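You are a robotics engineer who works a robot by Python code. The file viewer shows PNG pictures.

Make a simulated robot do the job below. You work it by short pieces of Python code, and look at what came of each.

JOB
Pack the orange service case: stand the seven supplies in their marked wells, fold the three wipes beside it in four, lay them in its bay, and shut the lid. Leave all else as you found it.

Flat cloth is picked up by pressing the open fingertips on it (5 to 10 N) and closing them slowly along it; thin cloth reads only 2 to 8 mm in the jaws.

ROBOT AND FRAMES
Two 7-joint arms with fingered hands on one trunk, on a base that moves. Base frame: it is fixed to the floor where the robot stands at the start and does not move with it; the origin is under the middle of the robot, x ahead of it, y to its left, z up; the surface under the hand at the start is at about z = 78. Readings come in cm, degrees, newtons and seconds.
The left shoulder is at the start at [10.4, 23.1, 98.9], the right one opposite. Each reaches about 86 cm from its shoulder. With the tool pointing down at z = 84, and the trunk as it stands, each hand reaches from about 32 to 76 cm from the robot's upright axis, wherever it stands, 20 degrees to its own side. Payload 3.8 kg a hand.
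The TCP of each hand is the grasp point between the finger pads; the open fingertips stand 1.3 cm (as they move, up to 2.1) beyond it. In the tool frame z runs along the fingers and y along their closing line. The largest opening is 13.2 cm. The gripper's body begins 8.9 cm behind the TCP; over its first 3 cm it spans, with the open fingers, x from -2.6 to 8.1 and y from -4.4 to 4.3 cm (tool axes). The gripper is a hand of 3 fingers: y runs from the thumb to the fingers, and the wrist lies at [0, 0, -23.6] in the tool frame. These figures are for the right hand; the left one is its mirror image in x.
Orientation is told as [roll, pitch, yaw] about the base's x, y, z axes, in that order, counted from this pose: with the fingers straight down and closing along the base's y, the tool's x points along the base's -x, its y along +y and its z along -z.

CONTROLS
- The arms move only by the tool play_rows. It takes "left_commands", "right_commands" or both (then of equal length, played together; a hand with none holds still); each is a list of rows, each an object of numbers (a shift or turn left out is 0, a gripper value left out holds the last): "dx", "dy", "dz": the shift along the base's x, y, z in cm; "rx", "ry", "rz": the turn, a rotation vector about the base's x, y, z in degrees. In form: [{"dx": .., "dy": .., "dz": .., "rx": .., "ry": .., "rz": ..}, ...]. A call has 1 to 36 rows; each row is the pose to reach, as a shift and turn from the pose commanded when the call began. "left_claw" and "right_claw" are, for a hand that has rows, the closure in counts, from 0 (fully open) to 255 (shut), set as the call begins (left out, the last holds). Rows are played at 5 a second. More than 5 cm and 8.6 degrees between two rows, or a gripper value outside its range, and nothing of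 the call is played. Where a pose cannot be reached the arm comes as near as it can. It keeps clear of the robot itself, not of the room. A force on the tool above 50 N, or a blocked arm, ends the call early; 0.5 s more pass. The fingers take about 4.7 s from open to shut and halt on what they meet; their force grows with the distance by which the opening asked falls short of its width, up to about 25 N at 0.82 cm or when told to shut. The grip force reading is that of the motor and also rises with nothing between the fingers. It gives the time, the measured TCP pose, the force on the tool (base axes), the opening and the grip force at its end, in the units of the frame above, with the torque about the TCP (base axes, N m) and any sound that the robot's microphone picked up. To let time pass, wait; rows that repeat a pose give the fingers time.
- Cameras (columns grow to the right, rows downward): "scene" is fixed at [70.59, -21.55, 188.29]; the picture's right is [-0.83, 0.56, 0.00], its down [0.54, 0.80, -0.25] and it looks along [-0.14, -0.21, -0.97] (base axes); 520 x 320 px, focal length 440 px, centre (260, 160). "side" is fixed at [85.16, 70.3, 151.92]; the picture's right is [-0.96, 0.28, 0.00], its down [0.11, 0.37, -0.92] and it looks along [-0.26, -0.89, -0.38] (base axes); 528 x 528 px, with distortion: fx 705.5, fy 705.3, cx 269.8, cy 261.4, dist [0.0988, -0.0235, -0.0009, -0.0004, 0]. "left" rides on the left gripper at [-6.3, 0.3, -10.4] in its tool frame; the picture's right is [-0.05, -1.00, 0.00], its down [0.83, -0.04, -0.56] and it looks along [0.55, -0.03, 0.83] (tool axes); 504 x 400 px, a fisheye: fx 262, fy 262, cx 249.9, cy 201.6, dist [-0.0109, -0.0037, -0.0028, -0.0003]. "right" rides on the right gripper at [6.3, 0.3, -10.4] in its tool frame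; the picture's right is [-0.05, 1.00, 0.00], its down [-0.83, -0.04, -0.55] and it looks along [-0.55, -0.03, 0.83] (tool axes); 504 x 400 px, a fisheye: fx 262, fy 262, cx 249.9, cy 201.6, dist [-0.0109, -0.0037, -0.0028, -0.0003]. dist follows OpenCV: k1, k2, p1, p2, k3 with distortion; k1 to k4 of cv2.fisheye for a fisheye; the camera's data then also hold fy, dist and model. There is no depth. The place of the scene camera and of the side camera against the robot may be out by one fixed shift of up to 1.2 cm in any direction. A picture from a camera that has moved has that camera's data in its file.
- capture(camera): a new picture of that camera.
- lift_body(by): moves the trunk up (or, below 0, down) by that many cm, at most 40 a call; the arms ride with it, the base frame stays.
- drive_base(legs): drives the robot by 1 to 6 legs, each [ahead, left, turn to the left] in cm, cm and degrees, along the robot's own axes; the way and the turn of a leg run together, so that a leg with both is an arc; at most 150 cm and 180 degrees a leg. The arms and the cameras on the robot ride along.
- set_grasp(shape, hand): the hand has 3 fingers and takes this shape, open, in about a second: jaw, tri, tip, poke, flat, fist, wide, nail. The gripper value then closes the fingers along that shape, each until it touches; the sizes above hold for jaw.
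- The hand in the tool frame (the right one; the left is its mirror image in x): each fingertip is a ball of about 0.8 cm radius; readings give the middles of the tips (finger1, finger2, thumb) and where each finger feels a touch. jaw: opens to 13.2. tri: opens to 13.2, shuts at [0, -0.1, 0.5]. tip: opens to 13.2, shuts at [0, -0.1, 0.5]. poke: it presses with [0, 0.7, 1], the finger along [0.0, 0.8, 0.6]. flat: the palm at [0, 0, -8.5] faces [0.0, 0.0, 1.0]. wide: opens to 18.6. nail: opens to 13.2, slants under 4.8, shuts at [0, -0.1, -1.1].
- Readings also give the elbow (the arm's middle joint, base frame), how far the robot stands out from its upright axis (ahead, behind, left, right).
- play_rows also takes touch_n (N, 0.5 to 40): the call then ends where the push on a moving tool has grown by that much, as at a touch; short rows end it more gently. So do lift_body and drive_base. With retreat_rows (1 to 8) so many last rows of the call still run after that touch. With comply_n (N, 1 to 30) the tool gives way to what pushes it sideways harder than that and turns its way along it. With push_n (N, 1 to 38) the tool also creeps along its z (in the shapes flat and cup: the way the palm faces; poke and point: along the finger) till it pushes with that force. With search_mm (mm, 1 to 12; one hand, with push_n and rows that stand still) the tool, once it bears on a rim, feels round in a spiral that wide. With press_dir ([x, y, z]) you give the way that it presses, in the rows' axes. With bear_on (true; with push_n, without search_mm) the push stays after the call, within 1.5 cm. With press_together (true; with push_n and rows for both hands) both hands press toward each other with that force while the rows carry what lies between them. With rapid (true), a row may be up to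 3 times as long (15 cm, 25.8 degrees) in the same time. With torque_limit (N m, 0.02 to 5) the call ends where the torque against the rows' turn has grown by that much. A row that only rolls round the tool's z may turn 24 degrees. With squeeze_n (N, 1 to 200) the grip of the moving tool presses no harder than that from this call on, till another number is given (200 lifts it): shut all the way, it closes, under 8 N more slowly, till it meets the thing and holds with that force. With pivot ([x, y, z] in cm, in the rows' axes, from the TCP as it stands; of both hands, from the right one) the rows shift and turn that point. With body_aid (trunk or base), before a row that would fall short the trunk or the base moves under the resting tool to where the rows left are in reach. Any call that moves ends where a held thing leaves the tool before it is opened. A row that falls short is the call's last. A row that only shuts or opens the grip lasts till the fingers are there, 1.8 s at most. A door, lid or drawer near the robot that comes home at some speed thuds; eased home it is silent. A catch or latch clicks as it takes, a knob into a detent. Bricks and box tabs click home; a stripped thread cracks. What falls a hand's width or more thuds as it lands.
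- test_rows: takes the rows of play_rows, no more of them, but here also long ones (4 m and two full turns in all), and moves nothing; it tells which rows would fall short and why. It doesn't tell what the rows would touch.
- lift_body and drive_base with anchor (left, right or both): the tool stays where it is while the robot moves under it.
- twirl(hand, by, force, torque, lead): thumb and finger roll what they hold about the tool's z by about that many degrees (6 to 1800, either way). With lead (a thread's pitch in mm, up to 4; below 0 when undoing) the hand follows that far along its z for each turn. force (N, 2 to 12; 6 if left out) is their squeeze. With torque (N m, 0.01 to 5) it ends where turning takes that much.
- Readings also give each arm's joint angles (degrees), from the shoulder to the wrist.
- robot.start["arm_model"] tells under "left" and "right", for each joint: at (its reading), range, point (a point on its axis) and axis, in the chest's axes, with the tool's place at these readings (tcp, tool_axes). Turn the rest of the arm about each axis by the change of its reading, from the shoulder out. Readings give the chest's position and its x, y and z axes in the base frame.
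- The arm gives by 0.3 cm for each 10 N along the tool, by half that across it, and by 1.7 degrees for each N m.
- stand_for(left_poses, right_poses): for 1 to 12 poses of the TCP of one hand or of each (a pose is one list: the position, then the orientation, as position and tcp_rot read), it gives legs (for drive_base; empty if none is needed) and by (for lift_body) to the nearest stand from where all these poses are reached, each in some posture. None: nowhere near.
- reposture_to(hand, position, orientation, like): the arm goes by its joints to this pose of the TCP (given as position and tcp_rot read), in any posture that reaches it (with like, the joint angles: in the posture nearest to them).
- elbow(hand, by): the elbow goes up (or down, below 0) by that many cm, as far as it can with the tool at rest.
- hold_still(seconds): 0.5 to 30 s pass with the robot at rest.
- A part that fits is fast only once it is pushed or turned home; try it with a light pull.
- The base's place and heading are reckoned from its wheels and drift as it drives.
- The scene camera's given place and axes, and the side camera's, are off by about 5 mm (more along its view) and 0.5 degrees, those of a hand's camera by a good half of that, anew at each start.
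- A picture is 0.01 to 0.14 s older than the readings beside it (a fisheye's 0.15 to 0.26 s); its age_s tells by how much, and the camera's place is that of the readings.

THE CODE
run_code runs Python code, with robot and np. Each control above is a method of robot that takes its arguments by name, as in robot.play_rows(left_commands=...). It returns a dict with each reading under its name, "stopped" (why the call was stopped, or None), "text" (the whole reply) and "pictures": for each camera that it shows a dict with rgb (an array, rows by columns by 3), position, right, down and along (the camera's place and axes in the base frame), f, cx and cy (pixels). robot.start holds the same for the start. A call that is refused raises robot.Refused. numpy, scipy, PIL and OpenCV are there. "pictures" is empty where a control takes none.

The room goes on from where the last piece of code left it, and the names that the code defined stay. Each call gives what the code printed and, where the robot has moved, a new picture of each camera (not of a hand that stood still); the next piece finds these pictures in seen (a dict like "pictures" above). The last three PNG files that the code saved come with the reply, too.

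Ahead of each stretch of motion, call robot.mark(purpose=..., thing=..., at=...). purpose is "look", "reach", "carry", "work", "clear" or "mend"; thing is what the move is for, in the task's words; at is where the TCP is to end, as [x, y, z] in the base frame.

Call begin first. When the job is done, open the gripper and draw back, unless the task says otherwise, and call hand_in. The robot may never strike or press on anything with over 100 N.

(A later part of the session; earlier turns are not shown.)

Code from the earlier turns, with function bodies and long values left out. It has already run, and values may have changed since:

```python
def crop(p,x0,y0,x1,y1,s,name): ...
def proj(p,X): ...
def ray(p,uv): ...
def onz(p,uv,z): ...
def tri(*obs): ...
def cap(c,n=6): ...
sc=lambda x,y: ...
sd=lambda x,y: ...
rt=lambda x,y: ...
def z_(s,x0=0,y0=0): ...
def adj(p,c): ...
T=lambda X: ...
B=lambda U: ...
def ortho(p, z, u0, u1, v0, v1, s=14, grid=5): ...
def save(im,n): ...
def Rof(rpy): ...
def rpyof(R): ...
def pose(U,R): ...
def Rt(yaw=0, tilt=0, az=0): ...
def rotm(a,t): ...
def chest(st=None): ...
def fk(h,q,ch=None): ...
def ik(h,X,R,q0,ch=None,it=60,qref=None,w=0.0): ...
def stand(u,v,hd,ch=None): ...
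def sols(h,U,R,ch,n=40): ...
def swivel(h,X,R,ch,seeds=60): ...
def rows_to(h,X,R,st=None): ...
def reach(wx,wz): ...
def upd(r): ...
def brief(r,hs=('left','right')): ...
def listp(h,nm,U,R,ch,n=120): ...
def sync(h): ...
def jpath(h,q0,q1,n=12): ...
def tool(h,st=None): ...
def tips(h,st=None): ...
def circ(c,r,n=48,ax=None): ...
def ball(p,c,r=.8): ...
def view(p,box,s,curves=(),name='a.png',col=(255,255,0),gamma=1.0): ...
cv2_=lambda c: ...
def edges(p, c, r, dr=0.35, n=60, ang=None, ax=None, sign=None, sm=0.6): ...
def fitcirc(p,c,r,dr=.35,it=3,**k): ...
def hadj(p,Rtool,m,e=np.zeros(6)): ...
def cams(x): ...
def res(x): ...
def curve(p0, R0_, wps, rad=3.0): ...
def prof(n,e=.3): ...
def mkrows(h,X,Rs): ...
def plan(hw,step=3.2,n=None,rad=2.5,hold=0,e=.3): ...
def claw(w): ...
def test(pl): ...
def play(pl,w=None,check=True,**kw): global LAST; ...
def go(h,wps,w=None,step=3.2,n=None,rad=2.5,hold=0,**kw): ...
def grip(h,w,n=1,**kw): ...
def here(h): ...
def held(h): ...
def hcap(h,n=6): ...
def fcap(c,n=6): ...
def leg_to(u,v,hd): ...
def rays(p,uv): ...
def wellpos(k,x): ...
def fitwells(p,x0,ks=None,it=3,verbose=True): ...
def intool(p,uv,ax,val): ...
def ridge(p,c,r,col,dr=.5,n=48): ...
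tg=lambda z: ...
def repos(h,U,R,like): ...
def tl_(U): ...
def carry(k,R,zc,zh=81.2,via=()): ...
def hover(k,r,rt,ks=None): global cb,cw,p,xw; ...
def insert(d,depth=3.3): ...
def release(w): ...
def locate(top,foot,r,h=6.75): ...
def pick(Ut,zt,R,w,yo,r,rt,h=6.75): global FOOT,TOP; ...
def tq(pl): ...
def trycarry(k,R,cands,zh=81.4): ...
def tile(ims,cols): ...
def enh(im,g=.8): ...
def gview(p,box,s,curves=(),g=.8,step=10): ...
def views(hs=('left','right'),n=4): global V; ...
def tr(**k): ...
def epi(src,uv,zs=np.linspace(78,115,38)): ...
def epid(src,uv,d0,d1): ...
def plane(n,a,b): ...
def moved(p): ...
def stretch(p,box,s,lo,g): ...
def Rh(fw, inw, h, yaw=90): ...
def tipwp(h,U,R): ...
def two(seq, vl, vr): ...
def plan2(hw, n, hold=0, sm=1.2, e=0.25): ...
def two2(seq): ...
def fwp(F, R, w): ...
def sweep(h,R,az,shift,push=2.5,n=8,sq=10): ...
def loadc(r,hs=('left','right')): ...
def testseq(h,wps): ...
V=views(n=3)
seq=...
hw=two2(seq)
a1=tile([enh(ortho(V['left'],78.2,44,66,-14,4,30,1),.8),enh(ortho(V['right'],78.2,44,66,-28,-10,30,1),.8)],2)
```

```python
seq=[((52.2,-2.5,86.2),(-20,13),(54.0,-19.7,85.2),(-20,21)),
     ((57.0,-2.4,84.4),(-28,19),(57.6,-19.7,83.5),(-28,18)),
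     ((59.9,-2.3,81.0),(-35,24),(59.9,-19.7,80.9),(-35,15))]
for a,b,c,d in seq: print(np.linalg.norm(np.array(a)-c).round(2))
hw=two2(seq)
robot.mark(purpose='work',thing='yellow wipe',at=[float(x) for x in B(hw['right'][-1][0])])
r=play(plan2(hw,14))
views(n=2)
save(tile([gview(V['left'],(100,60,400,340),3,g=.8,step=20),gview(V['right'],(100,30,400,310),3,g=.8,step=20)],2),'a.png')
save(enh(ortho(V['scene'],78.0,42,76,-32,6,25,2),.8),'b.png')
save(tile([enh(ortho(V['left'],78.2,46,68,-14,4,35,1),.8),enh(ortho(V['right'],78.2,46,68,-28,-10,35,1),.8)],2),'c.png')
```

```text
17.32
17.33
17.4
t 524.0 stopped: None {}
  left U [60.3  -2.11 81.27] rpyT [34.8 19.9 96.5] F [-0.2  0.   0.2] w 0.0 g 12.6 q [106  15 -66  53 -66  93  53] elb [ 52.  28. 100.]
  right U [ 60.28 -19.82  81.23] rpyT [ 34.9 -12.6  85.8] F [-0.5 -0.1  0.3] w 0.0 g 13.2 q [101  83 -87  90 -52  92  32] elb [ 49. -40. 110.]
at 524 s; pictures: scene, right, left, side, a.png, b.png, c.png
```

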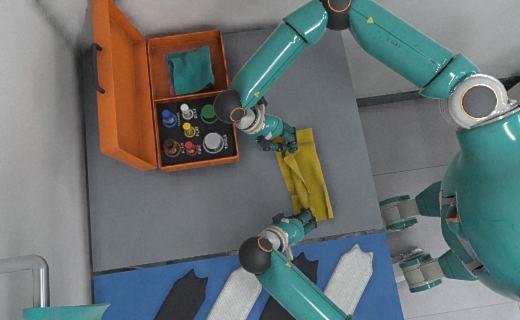

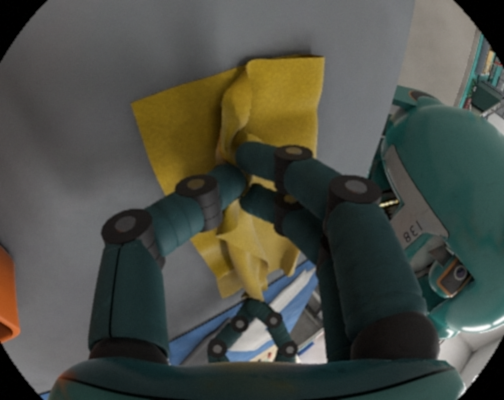

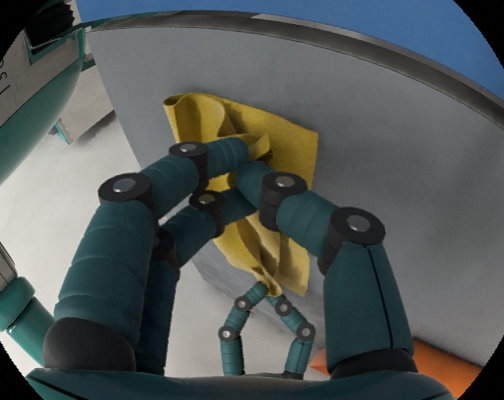

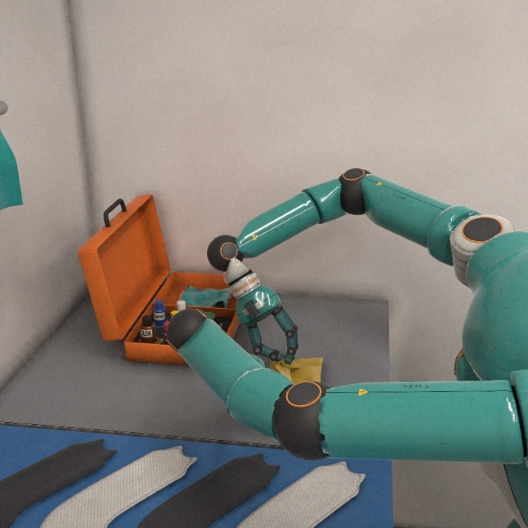

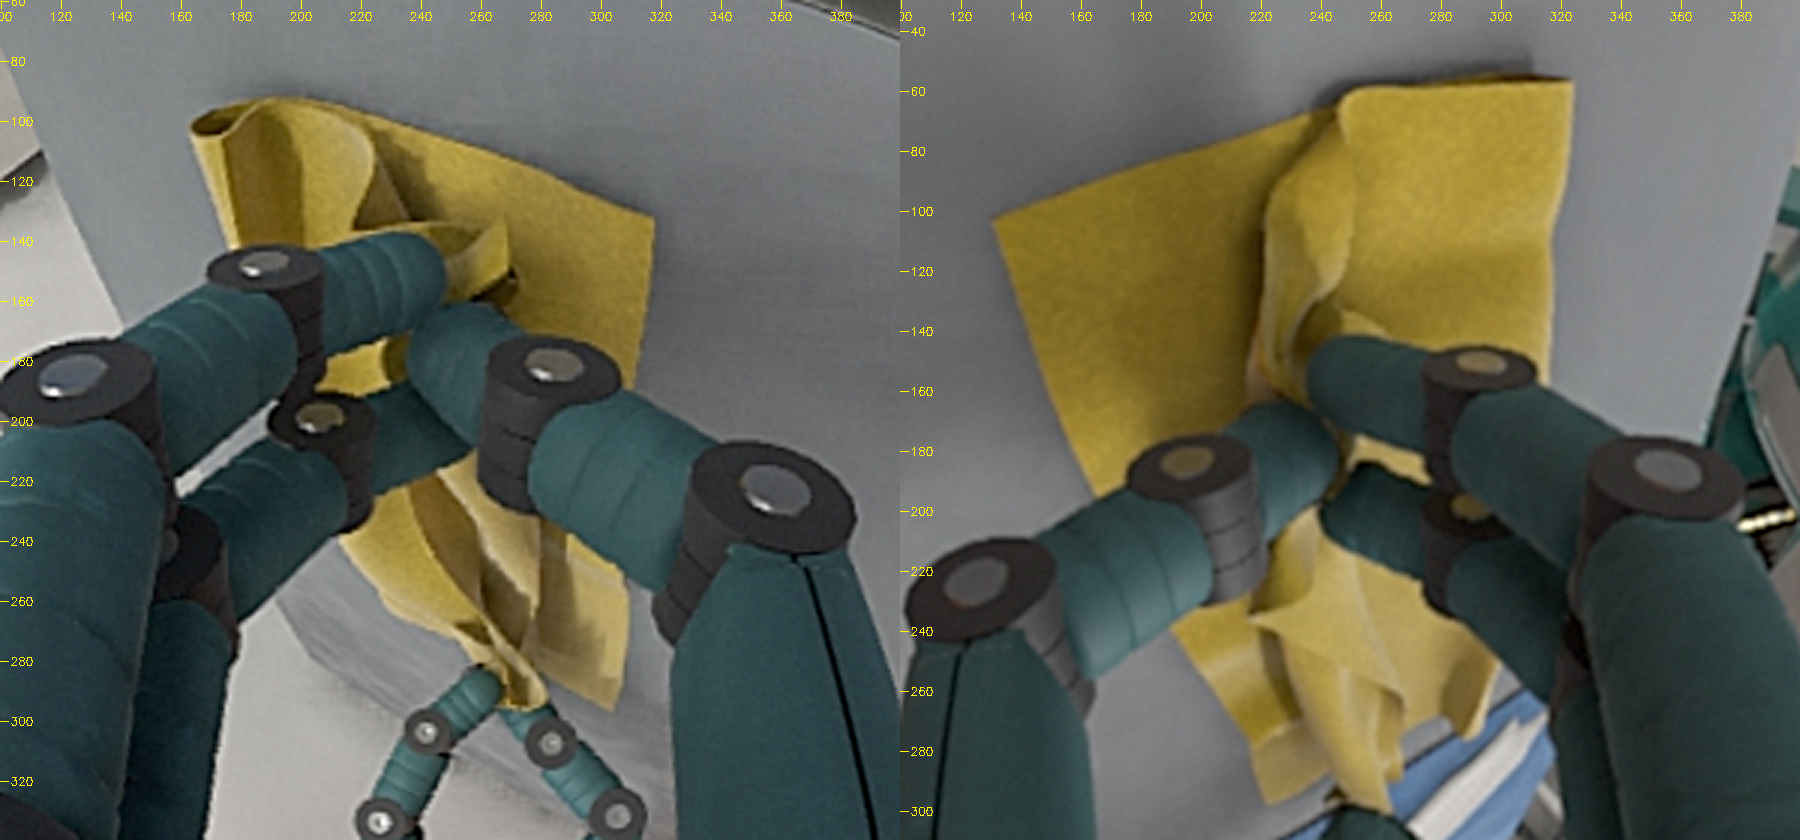

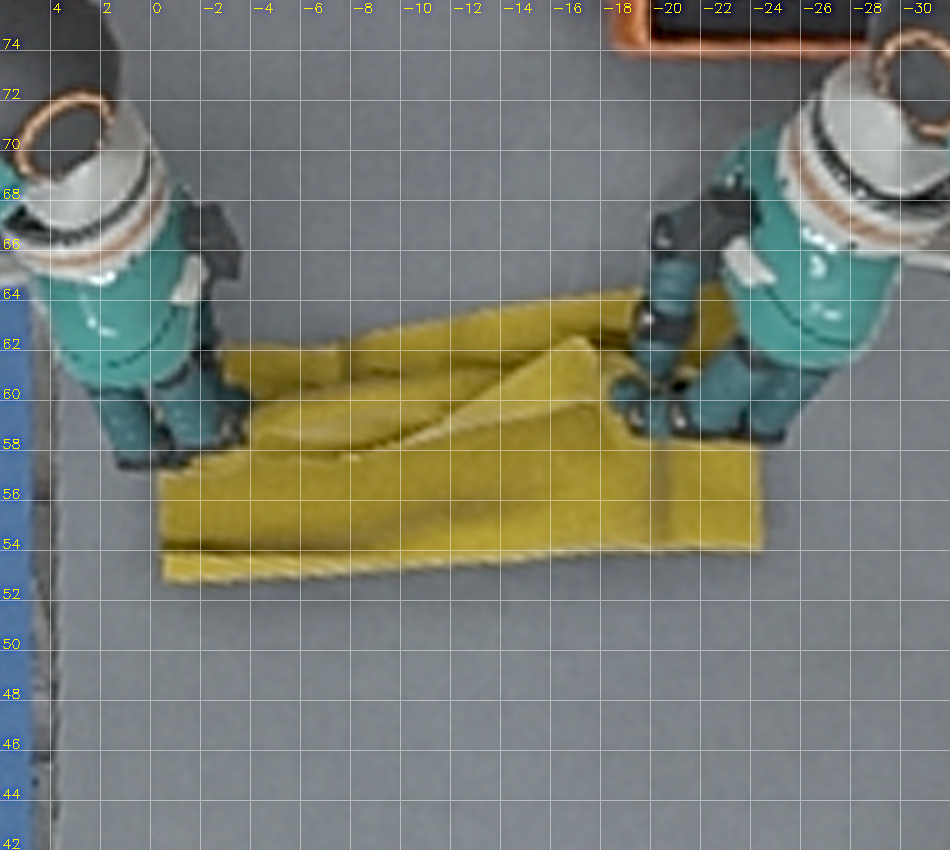

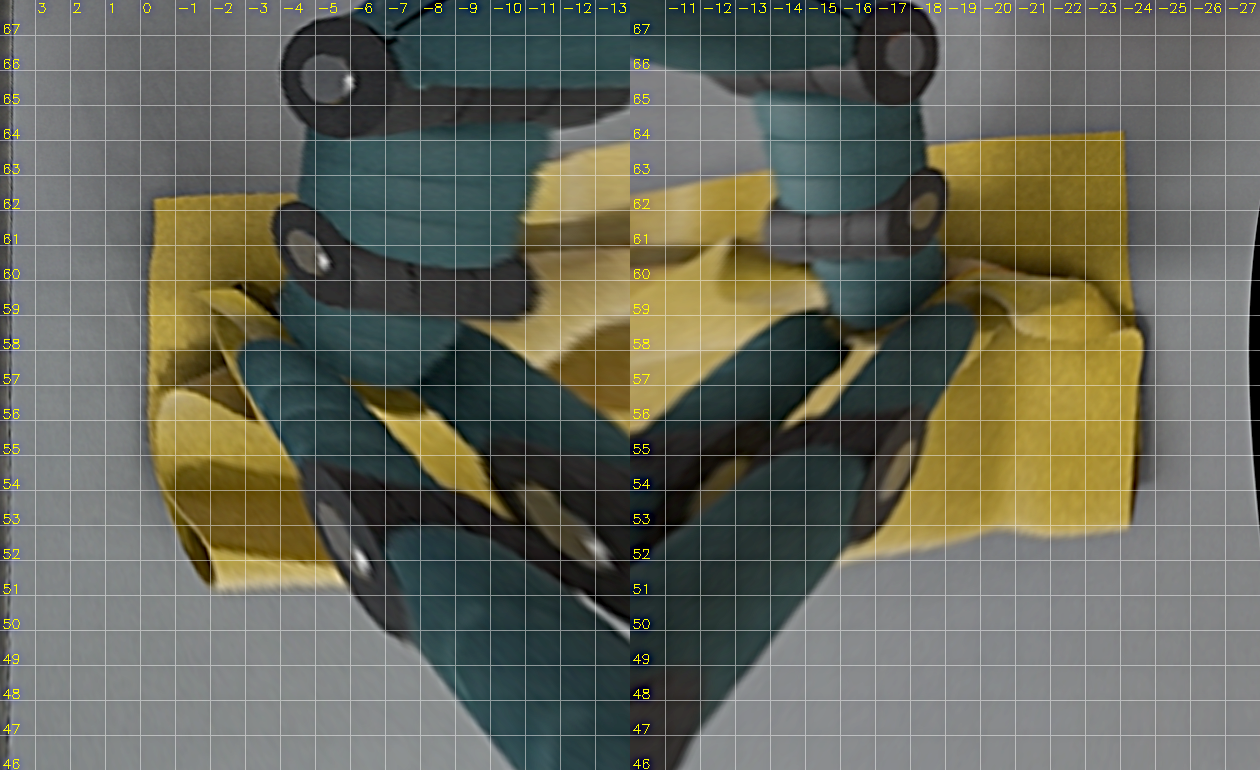

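```python
seq=[((59.2,-2.3,80.3),(-24,20),(59.6,-19.8,80.3),(-24,12))]
hw=two2(seq)
r=play(plan2(hw,5),{'left':2.6,'right':2.6},squeeze_n=200)
for h in('left','right'): print(np.array([T(x) for x in tips(h)]).round(2))
views(n=2)
save(tile([gview(V['left'],(100,60,400,340),3,g=.8,step=20),gview(V['right'],(100,30,400,310),3,g=.8,step=20)],2),'a.png')
save(enh(ortho(V['scene'],78.0,42,76,-32,6,25,2),.8),'b.png')
```

```text
t 525.4 stopped: None {}
  left U [59.49 -2.12 80.69] rpyT [24.  18.2 94.2] F [0.1 0.3 0.3] w 2.64 g 0.0 q [106  20 -68  70 -73  85  62] elb [ 52.  31. 101.]
  right U [ 59.92 -19.88  80.71] rpyT [ 23.6 -11.1  87.6] F [-0.3 -0.4 -0.2] w 2.64 g 0.1 q [101  89 -86 102 -60  82  38] elb [ 47. -42. 111.]
[[57.27 -1.05 80.63]
 [57.52 -3.31 81.43]
 [61.37 -2.35 79.46]]
[[ 57.69 -21.08  80.76]
 [ 57.86 -18.67  81.32]
 [ 61.82 -19.75  79.5 ]]
at 525 s; pictures: scene, right, left, side, a.png, b.png
```

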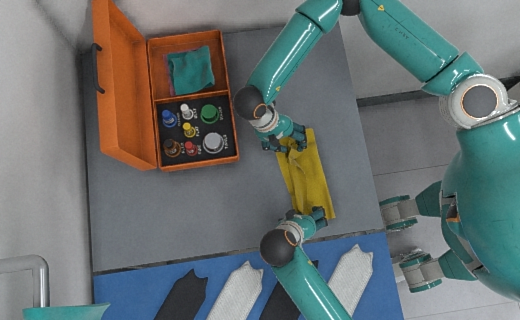

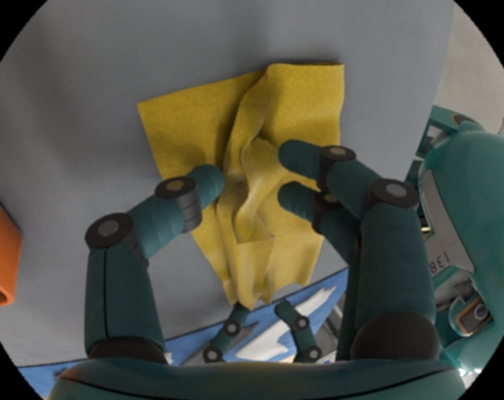

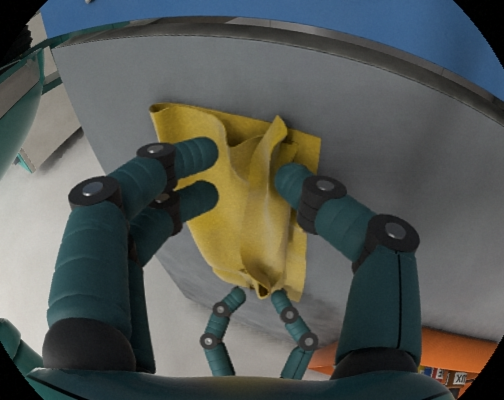

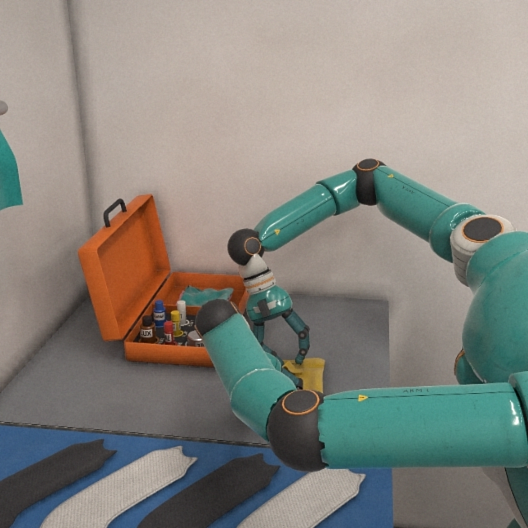

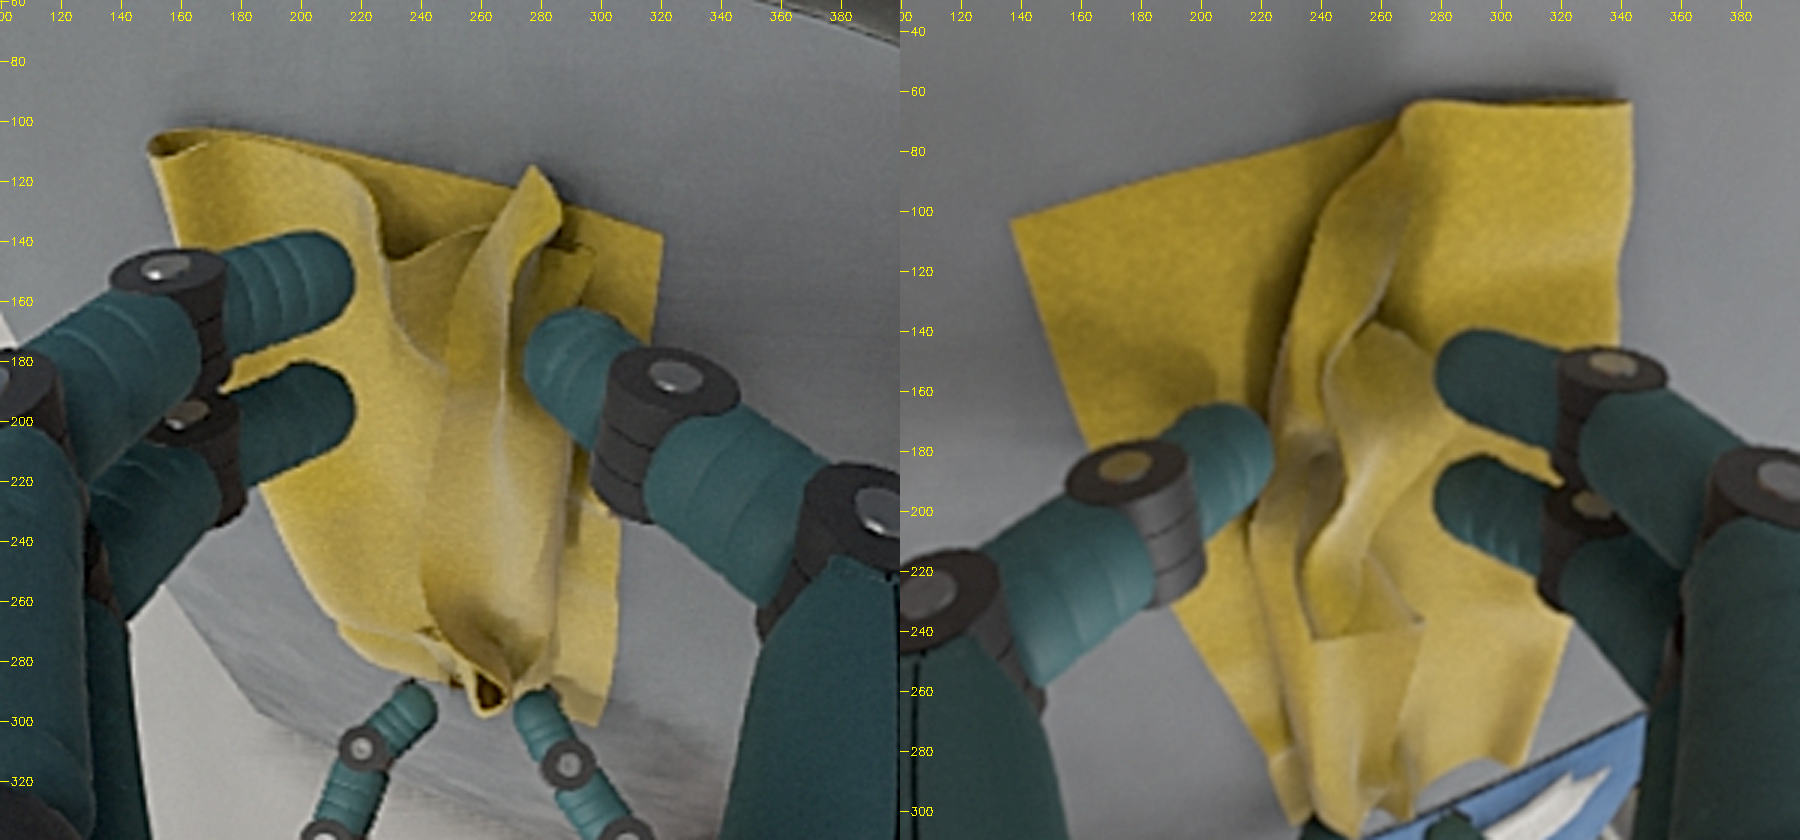

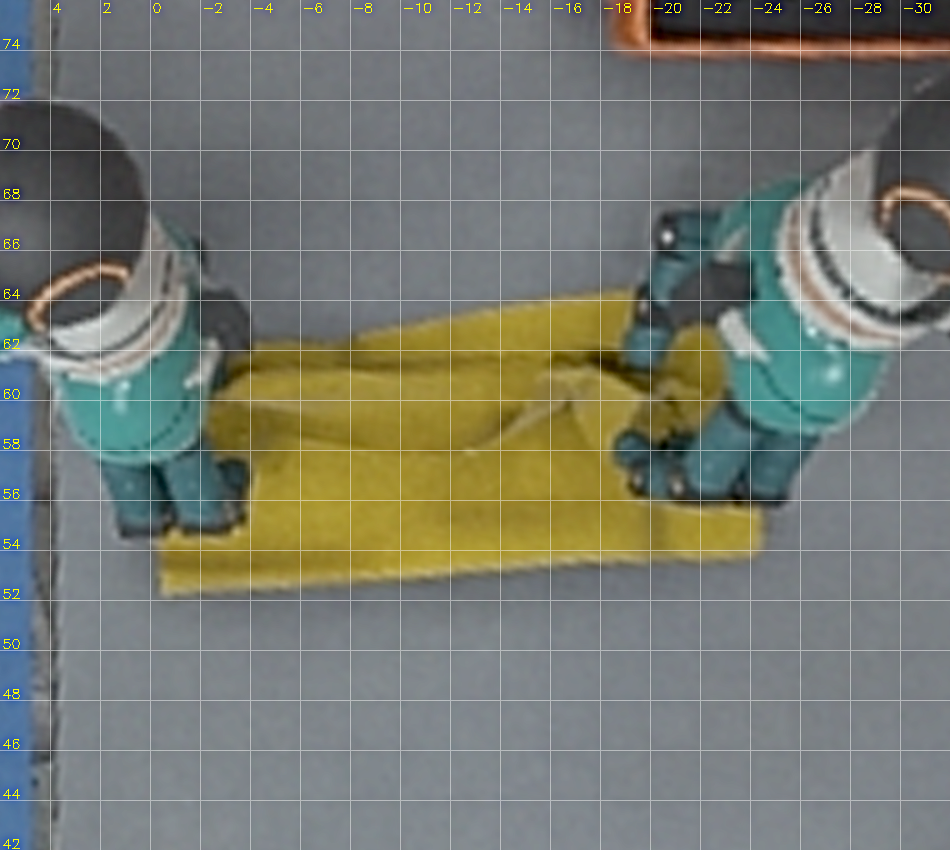

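```python
w=3.2
RL=Rh(18,6,'left');RR=Rh(18,9,'right')
hw={'left':[fwp((55.3,-2.8,80.9),Rh(0,12,'left'),w),fwp((54.8,-3.6,79.55),RL,w)],
    'right':[fwp((55.0,-19.8,81.0),Rh(0,10,'right'),w),fwp((54.6,-19.6,79.55),RR,w)]}
robot.mark(purpose='work',thing='yellow wipe',at=[float(x) for x in B((68,-19.6,80.5))])
r=play(plan2(hw,8,sm=.6),{'left':w,'right':w})
for h in('left','right'): print(np.array([T(x) for x in tips(h)]).round(2))
views(n=2)
save(tile([gview(V['left'],(100,60,400,340),3,g=.8,step=20),gview(V['right'],(100,30,400,310),3,g=.8,step=20)],2),'a.png')
save(enh(ortho(V['scene'],78.0,42,76,-32,6,25,2),.8),'b.png')
```

```text
t 529.1 stopped: None {}
  left U [57.03 -3.51 80.69] rpyT [-18.3   5.6  89.2] F [0.  0.  0.1] w 3.2 g 0.1 q [ 119   20  -84  104 -110   80  106] elb [ 53.  28. 108.]
  right U [ 56.87 -19.72  80.73] rpyT [-18.1  -8.5  91.3] F [-0.2  0.   0. ] w 3.24 g 0.0 q [  11   98    8  142 -107   64   68] elb [ 34. -48. 108.]
[[54.9  -2.29 79.38]
 [54.9  -4.78 79.6 ]
 [59.53 -3.51 81.13]]
[[ 54.76 -20.78  79.3 ]
 [ 54.77 -18.44  79.82]
 [ 59.4  -19.71  81.09]]
at 529 s; pictures: scene, right, left, side, a.png, b.png
```

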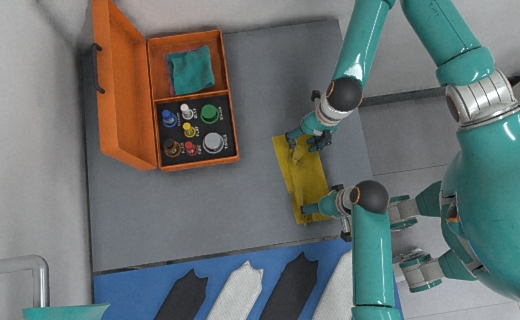

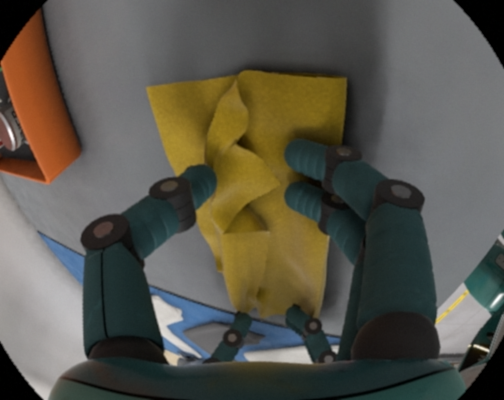

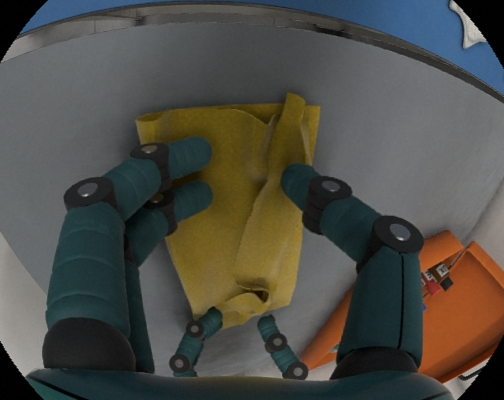

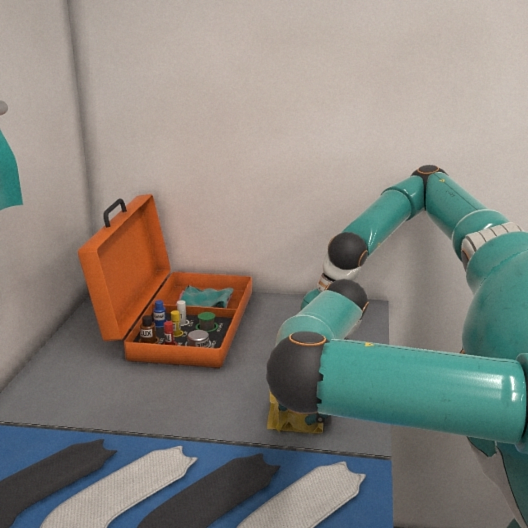

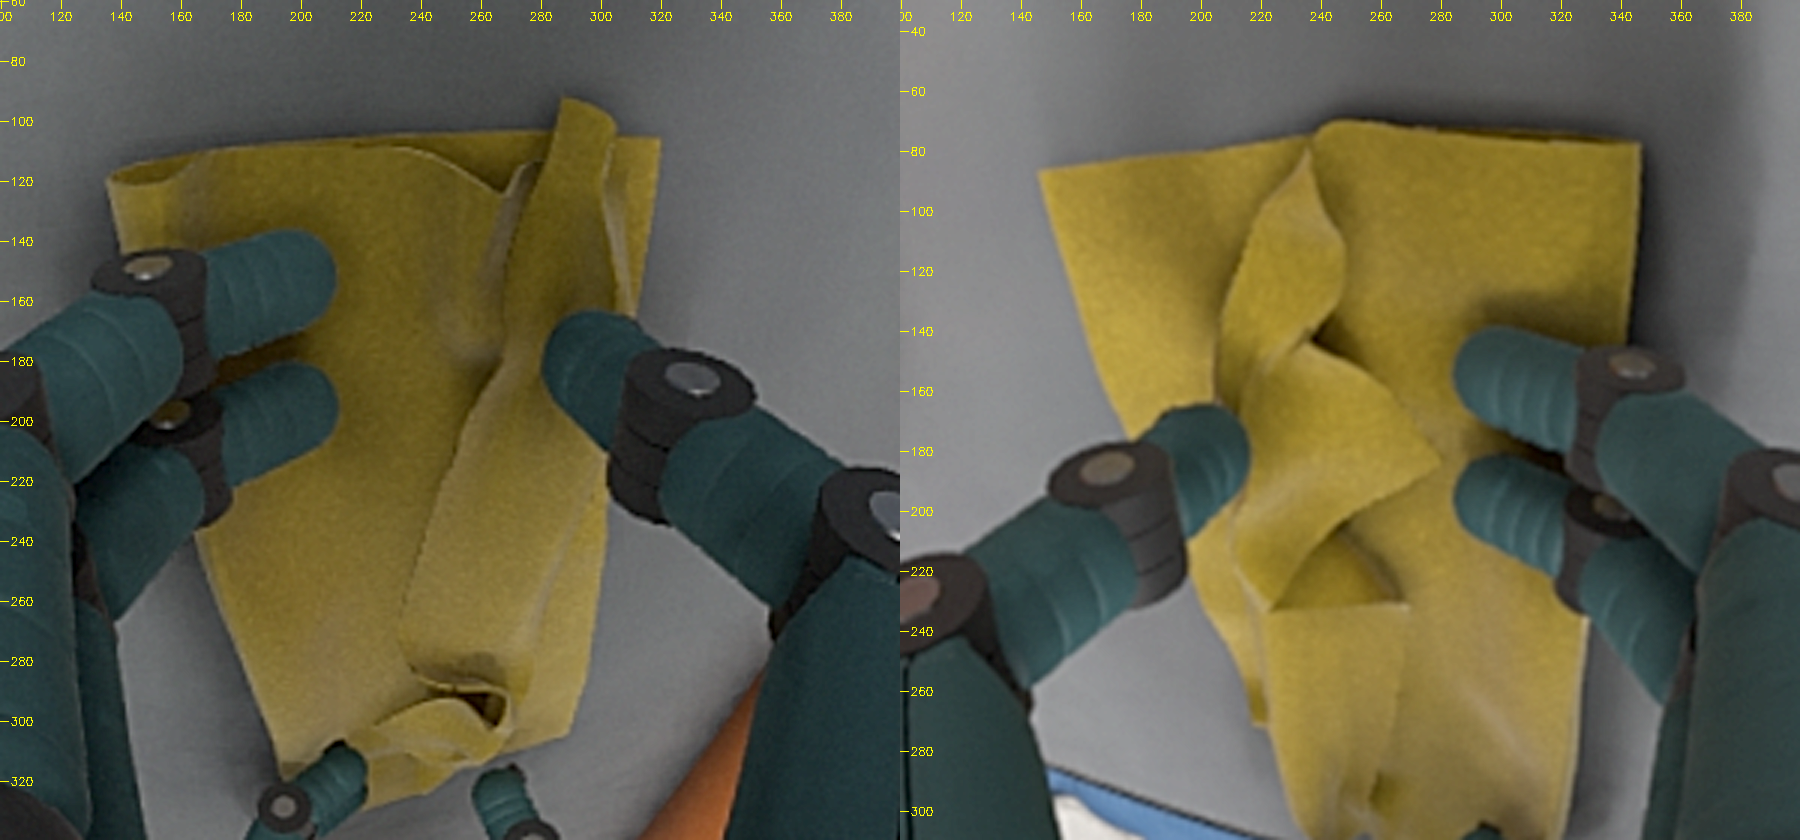

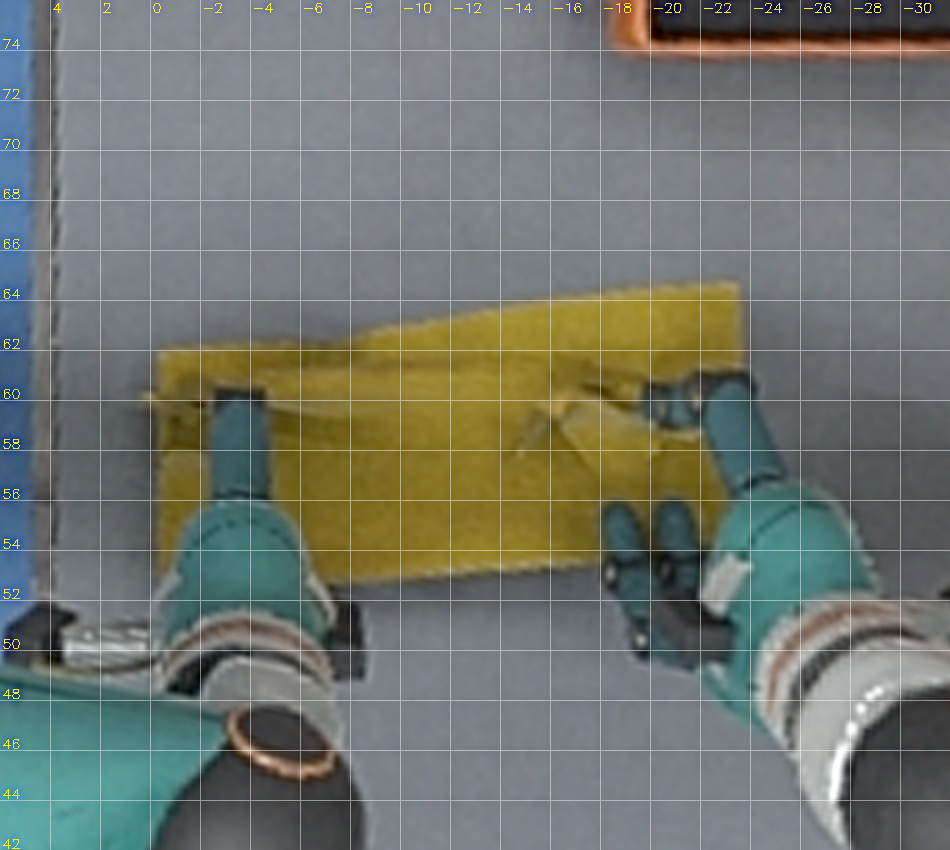

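```python
hw={'left':[fwp((60,-3.5,79.6),RL,w),fwp((65.2,-3.0,79.6),Rh(16,6,'left'),w),fwp((65.6,-3.0,82),Rh(14,6,'left'),w)],
    'right':[fwp((60.5,-19.8,79.6),RR,w),fwp((66.0,-21.0,79.6),Rh(20,9,'right'),w),fwp((66.2,-21.0,82),Rh(20,9,'right'),w)]}
r=play(plan2(hw,14,sm=.6))
for h in('left','right'): print(np.array([T(x) for x in tips(h)]).round(2))
views(n=2)
save(tile([gview(V['left'],(20,60,320,340),3,g=.8,step=20),gview(V['right'],(200,30,500,310),3,g=.8,step=20)],2),'a.png')
save(enh(ortho(V['scene'],78.0,42,76,-32,6,25,2),.8),'b.png')
save(tile([enh(ortho(V['left'],78.2,48,70,-14,4,35,1),.8),enh(ortho(V['right'],78.2,48,70,-28,-10,35,1),.8)],2),'c.png')
```

```text
t 532.2 stopped: None {}
  left U [67.87 -2.91 82.97] rpyT [-14.1   5.6  89.5] F [-0.3  0.2  0.2] w 3.2 g 0.0 q [ 120   19  -80   79 -100   77   80] elb [ 53.  28. 108.]
  right U [ 68.38 -21.1   83.3 ] rpyT [-20.3  -8.5  91.4] F [-0.4 -0.1 -0.1] w 3.24 g 0.0 q [  45   88  -14  122 -103   74   54] elb [ 40. -46. 104.]
[[65.65 -1.69 81.82]
 [65.67 -4.18 82.04]
 [70.4  -2.92 83.22]]
[[ 66.33 -22.15  81.79]
 [ 66.32 -19.81  82.31]
 [ 70.89 -21.09  83.75]]
at 532 s; pictures: scene, right, left, side, a.png, b.png, c.png
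```

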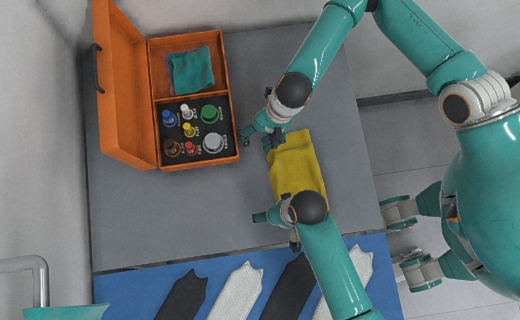

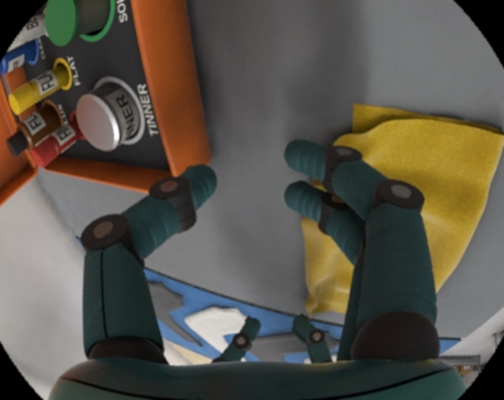

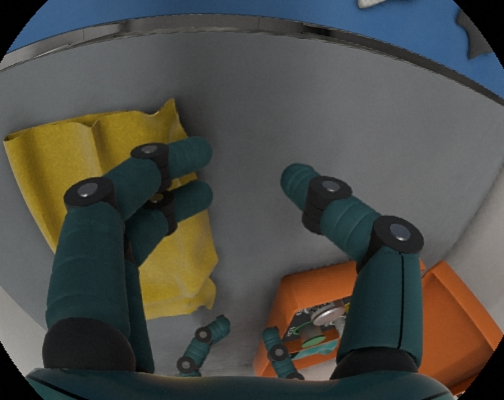

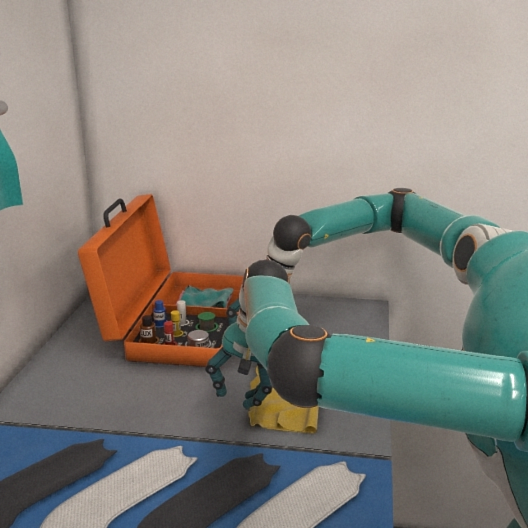

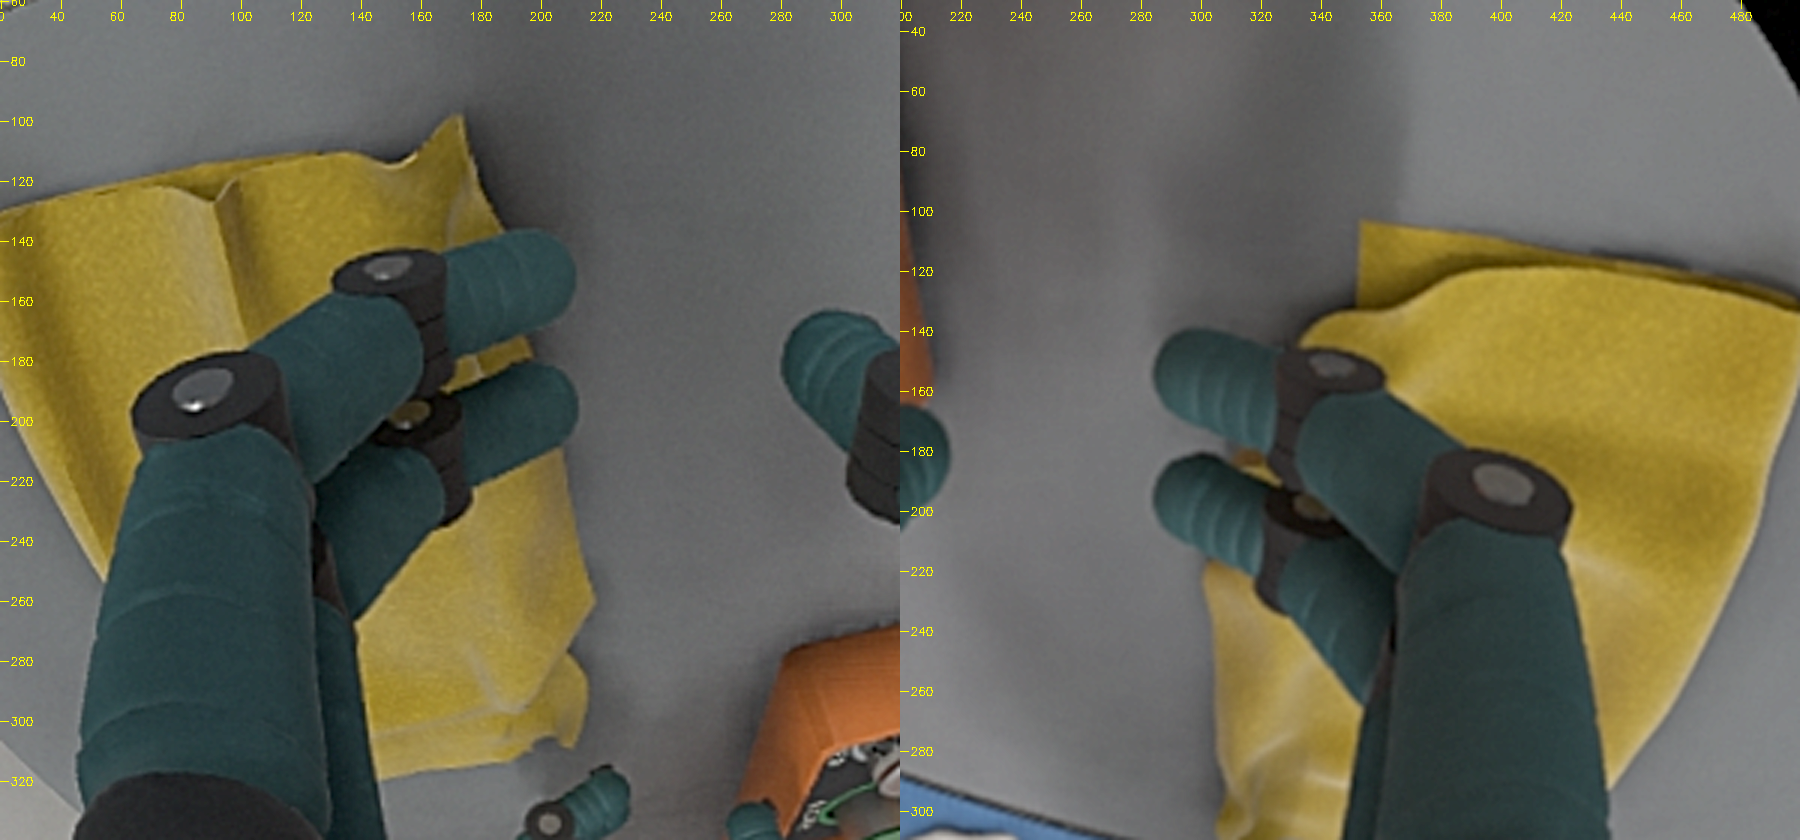

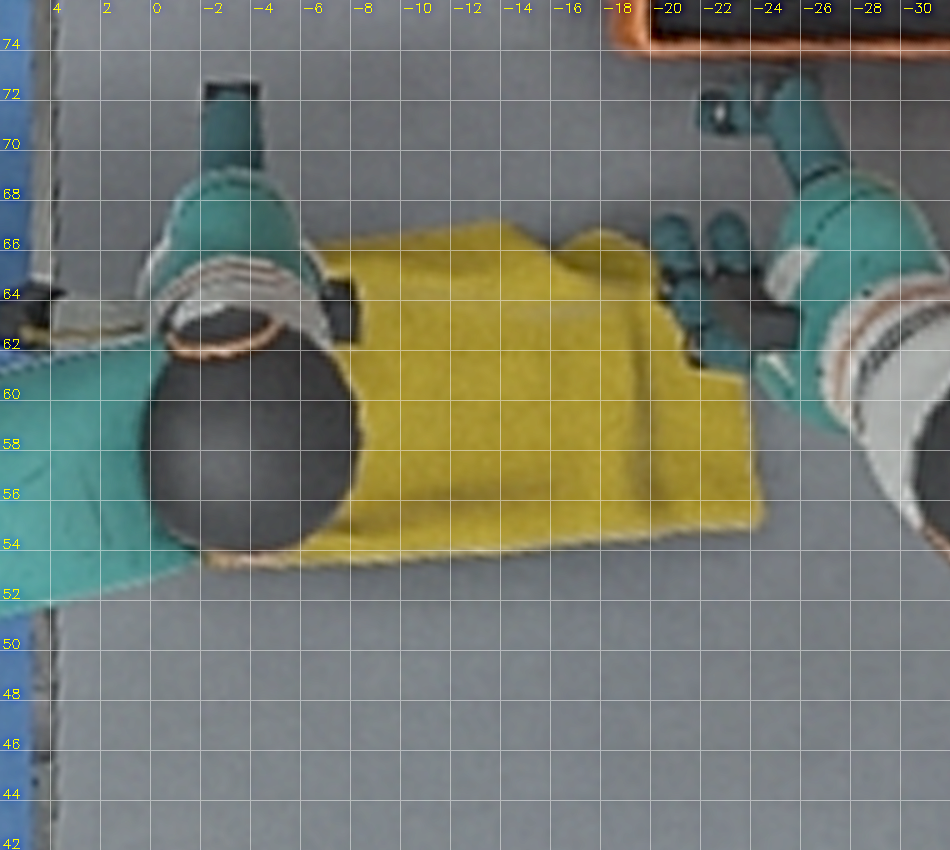

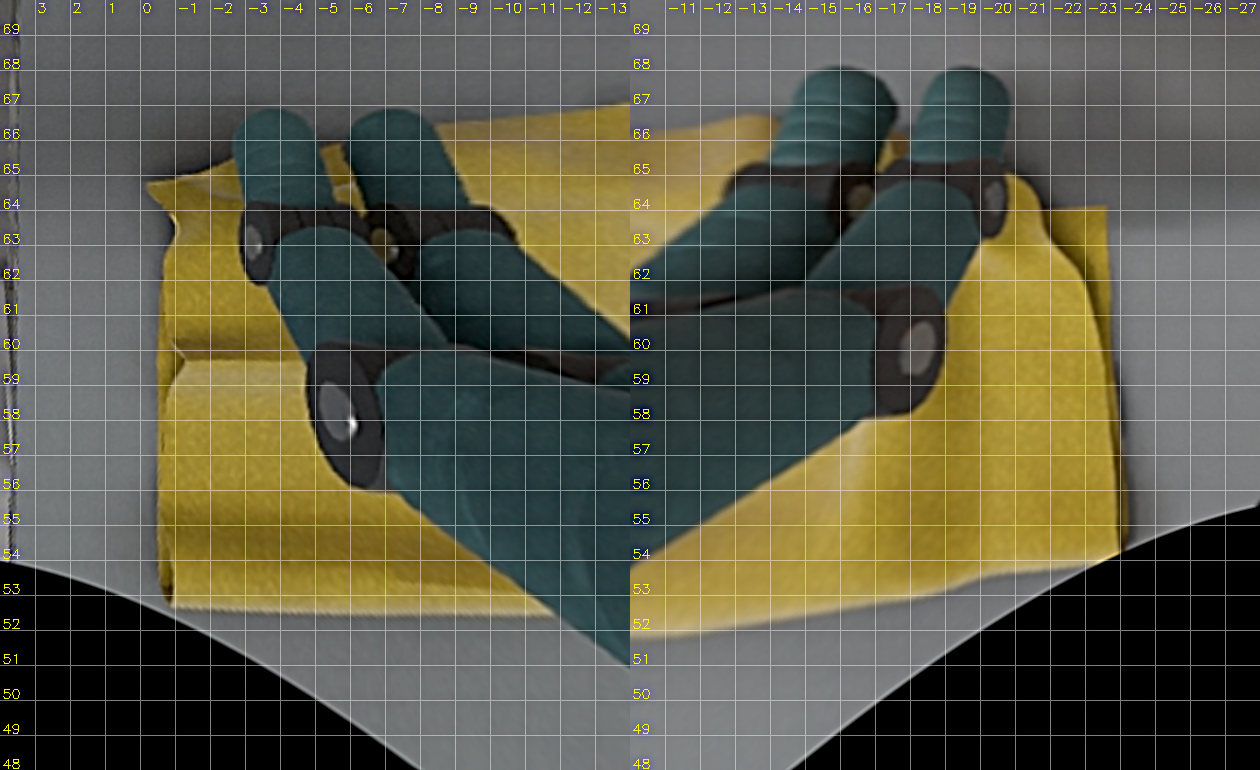

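```python
RL=Rh(14,2,'left');RR=Rh(12,3,'right')
hw={'left':[fwp((58.6,-4.2,82.2),RL,w)],'right':[fwp((59.3,-20.2,82.2),RR,w)]}
robot.mark(purpose='work',thing='yellow wipe',at=[float(x) for x in B((58.5,-20.2,80))])
r=play(plan2(hw,7,sm=.6))
views(n=3)
save(tile([gview(V['left'],(100,60,400,340),3,g=.8,step=20),gview(V['right'],(100,50,400,330),3,g=.8,step=20)],2),'a.png')
save(enh(ortho(V['scene'],78.0,42,76,-32,6,25,2),.8),'b.png')
save(tile([enh(ortho(V['left'],78.2,48,70,-14,4,35,1),.8),enh(ortho(V['right'],78.2,48,70,-28,-10,35,1),.8)],2),'c.png')
```

```text
t 534.1 stopped: None {}
  left U [60.89 -4.19 83.17] rpyT [-14.4   1.7  89.6] F [0.2 0.3 0.2] w 3.2 g 0.1 q [ 122   17  -81   90 -101   82   93] elb [ 53.  26. 109.]
  right U [ 61.68 -20.22  83.09] rpyT [-12.1  -2.8  90.3] F [-0.2  0.  -0.2] w 3.24 g 0.1 q [ 48  90 -17 130 -99  84  62] elb [ 40. -46. 105.]
at 534 s; pictures: scene, right, left, side, a.png, b.png, c.png
```

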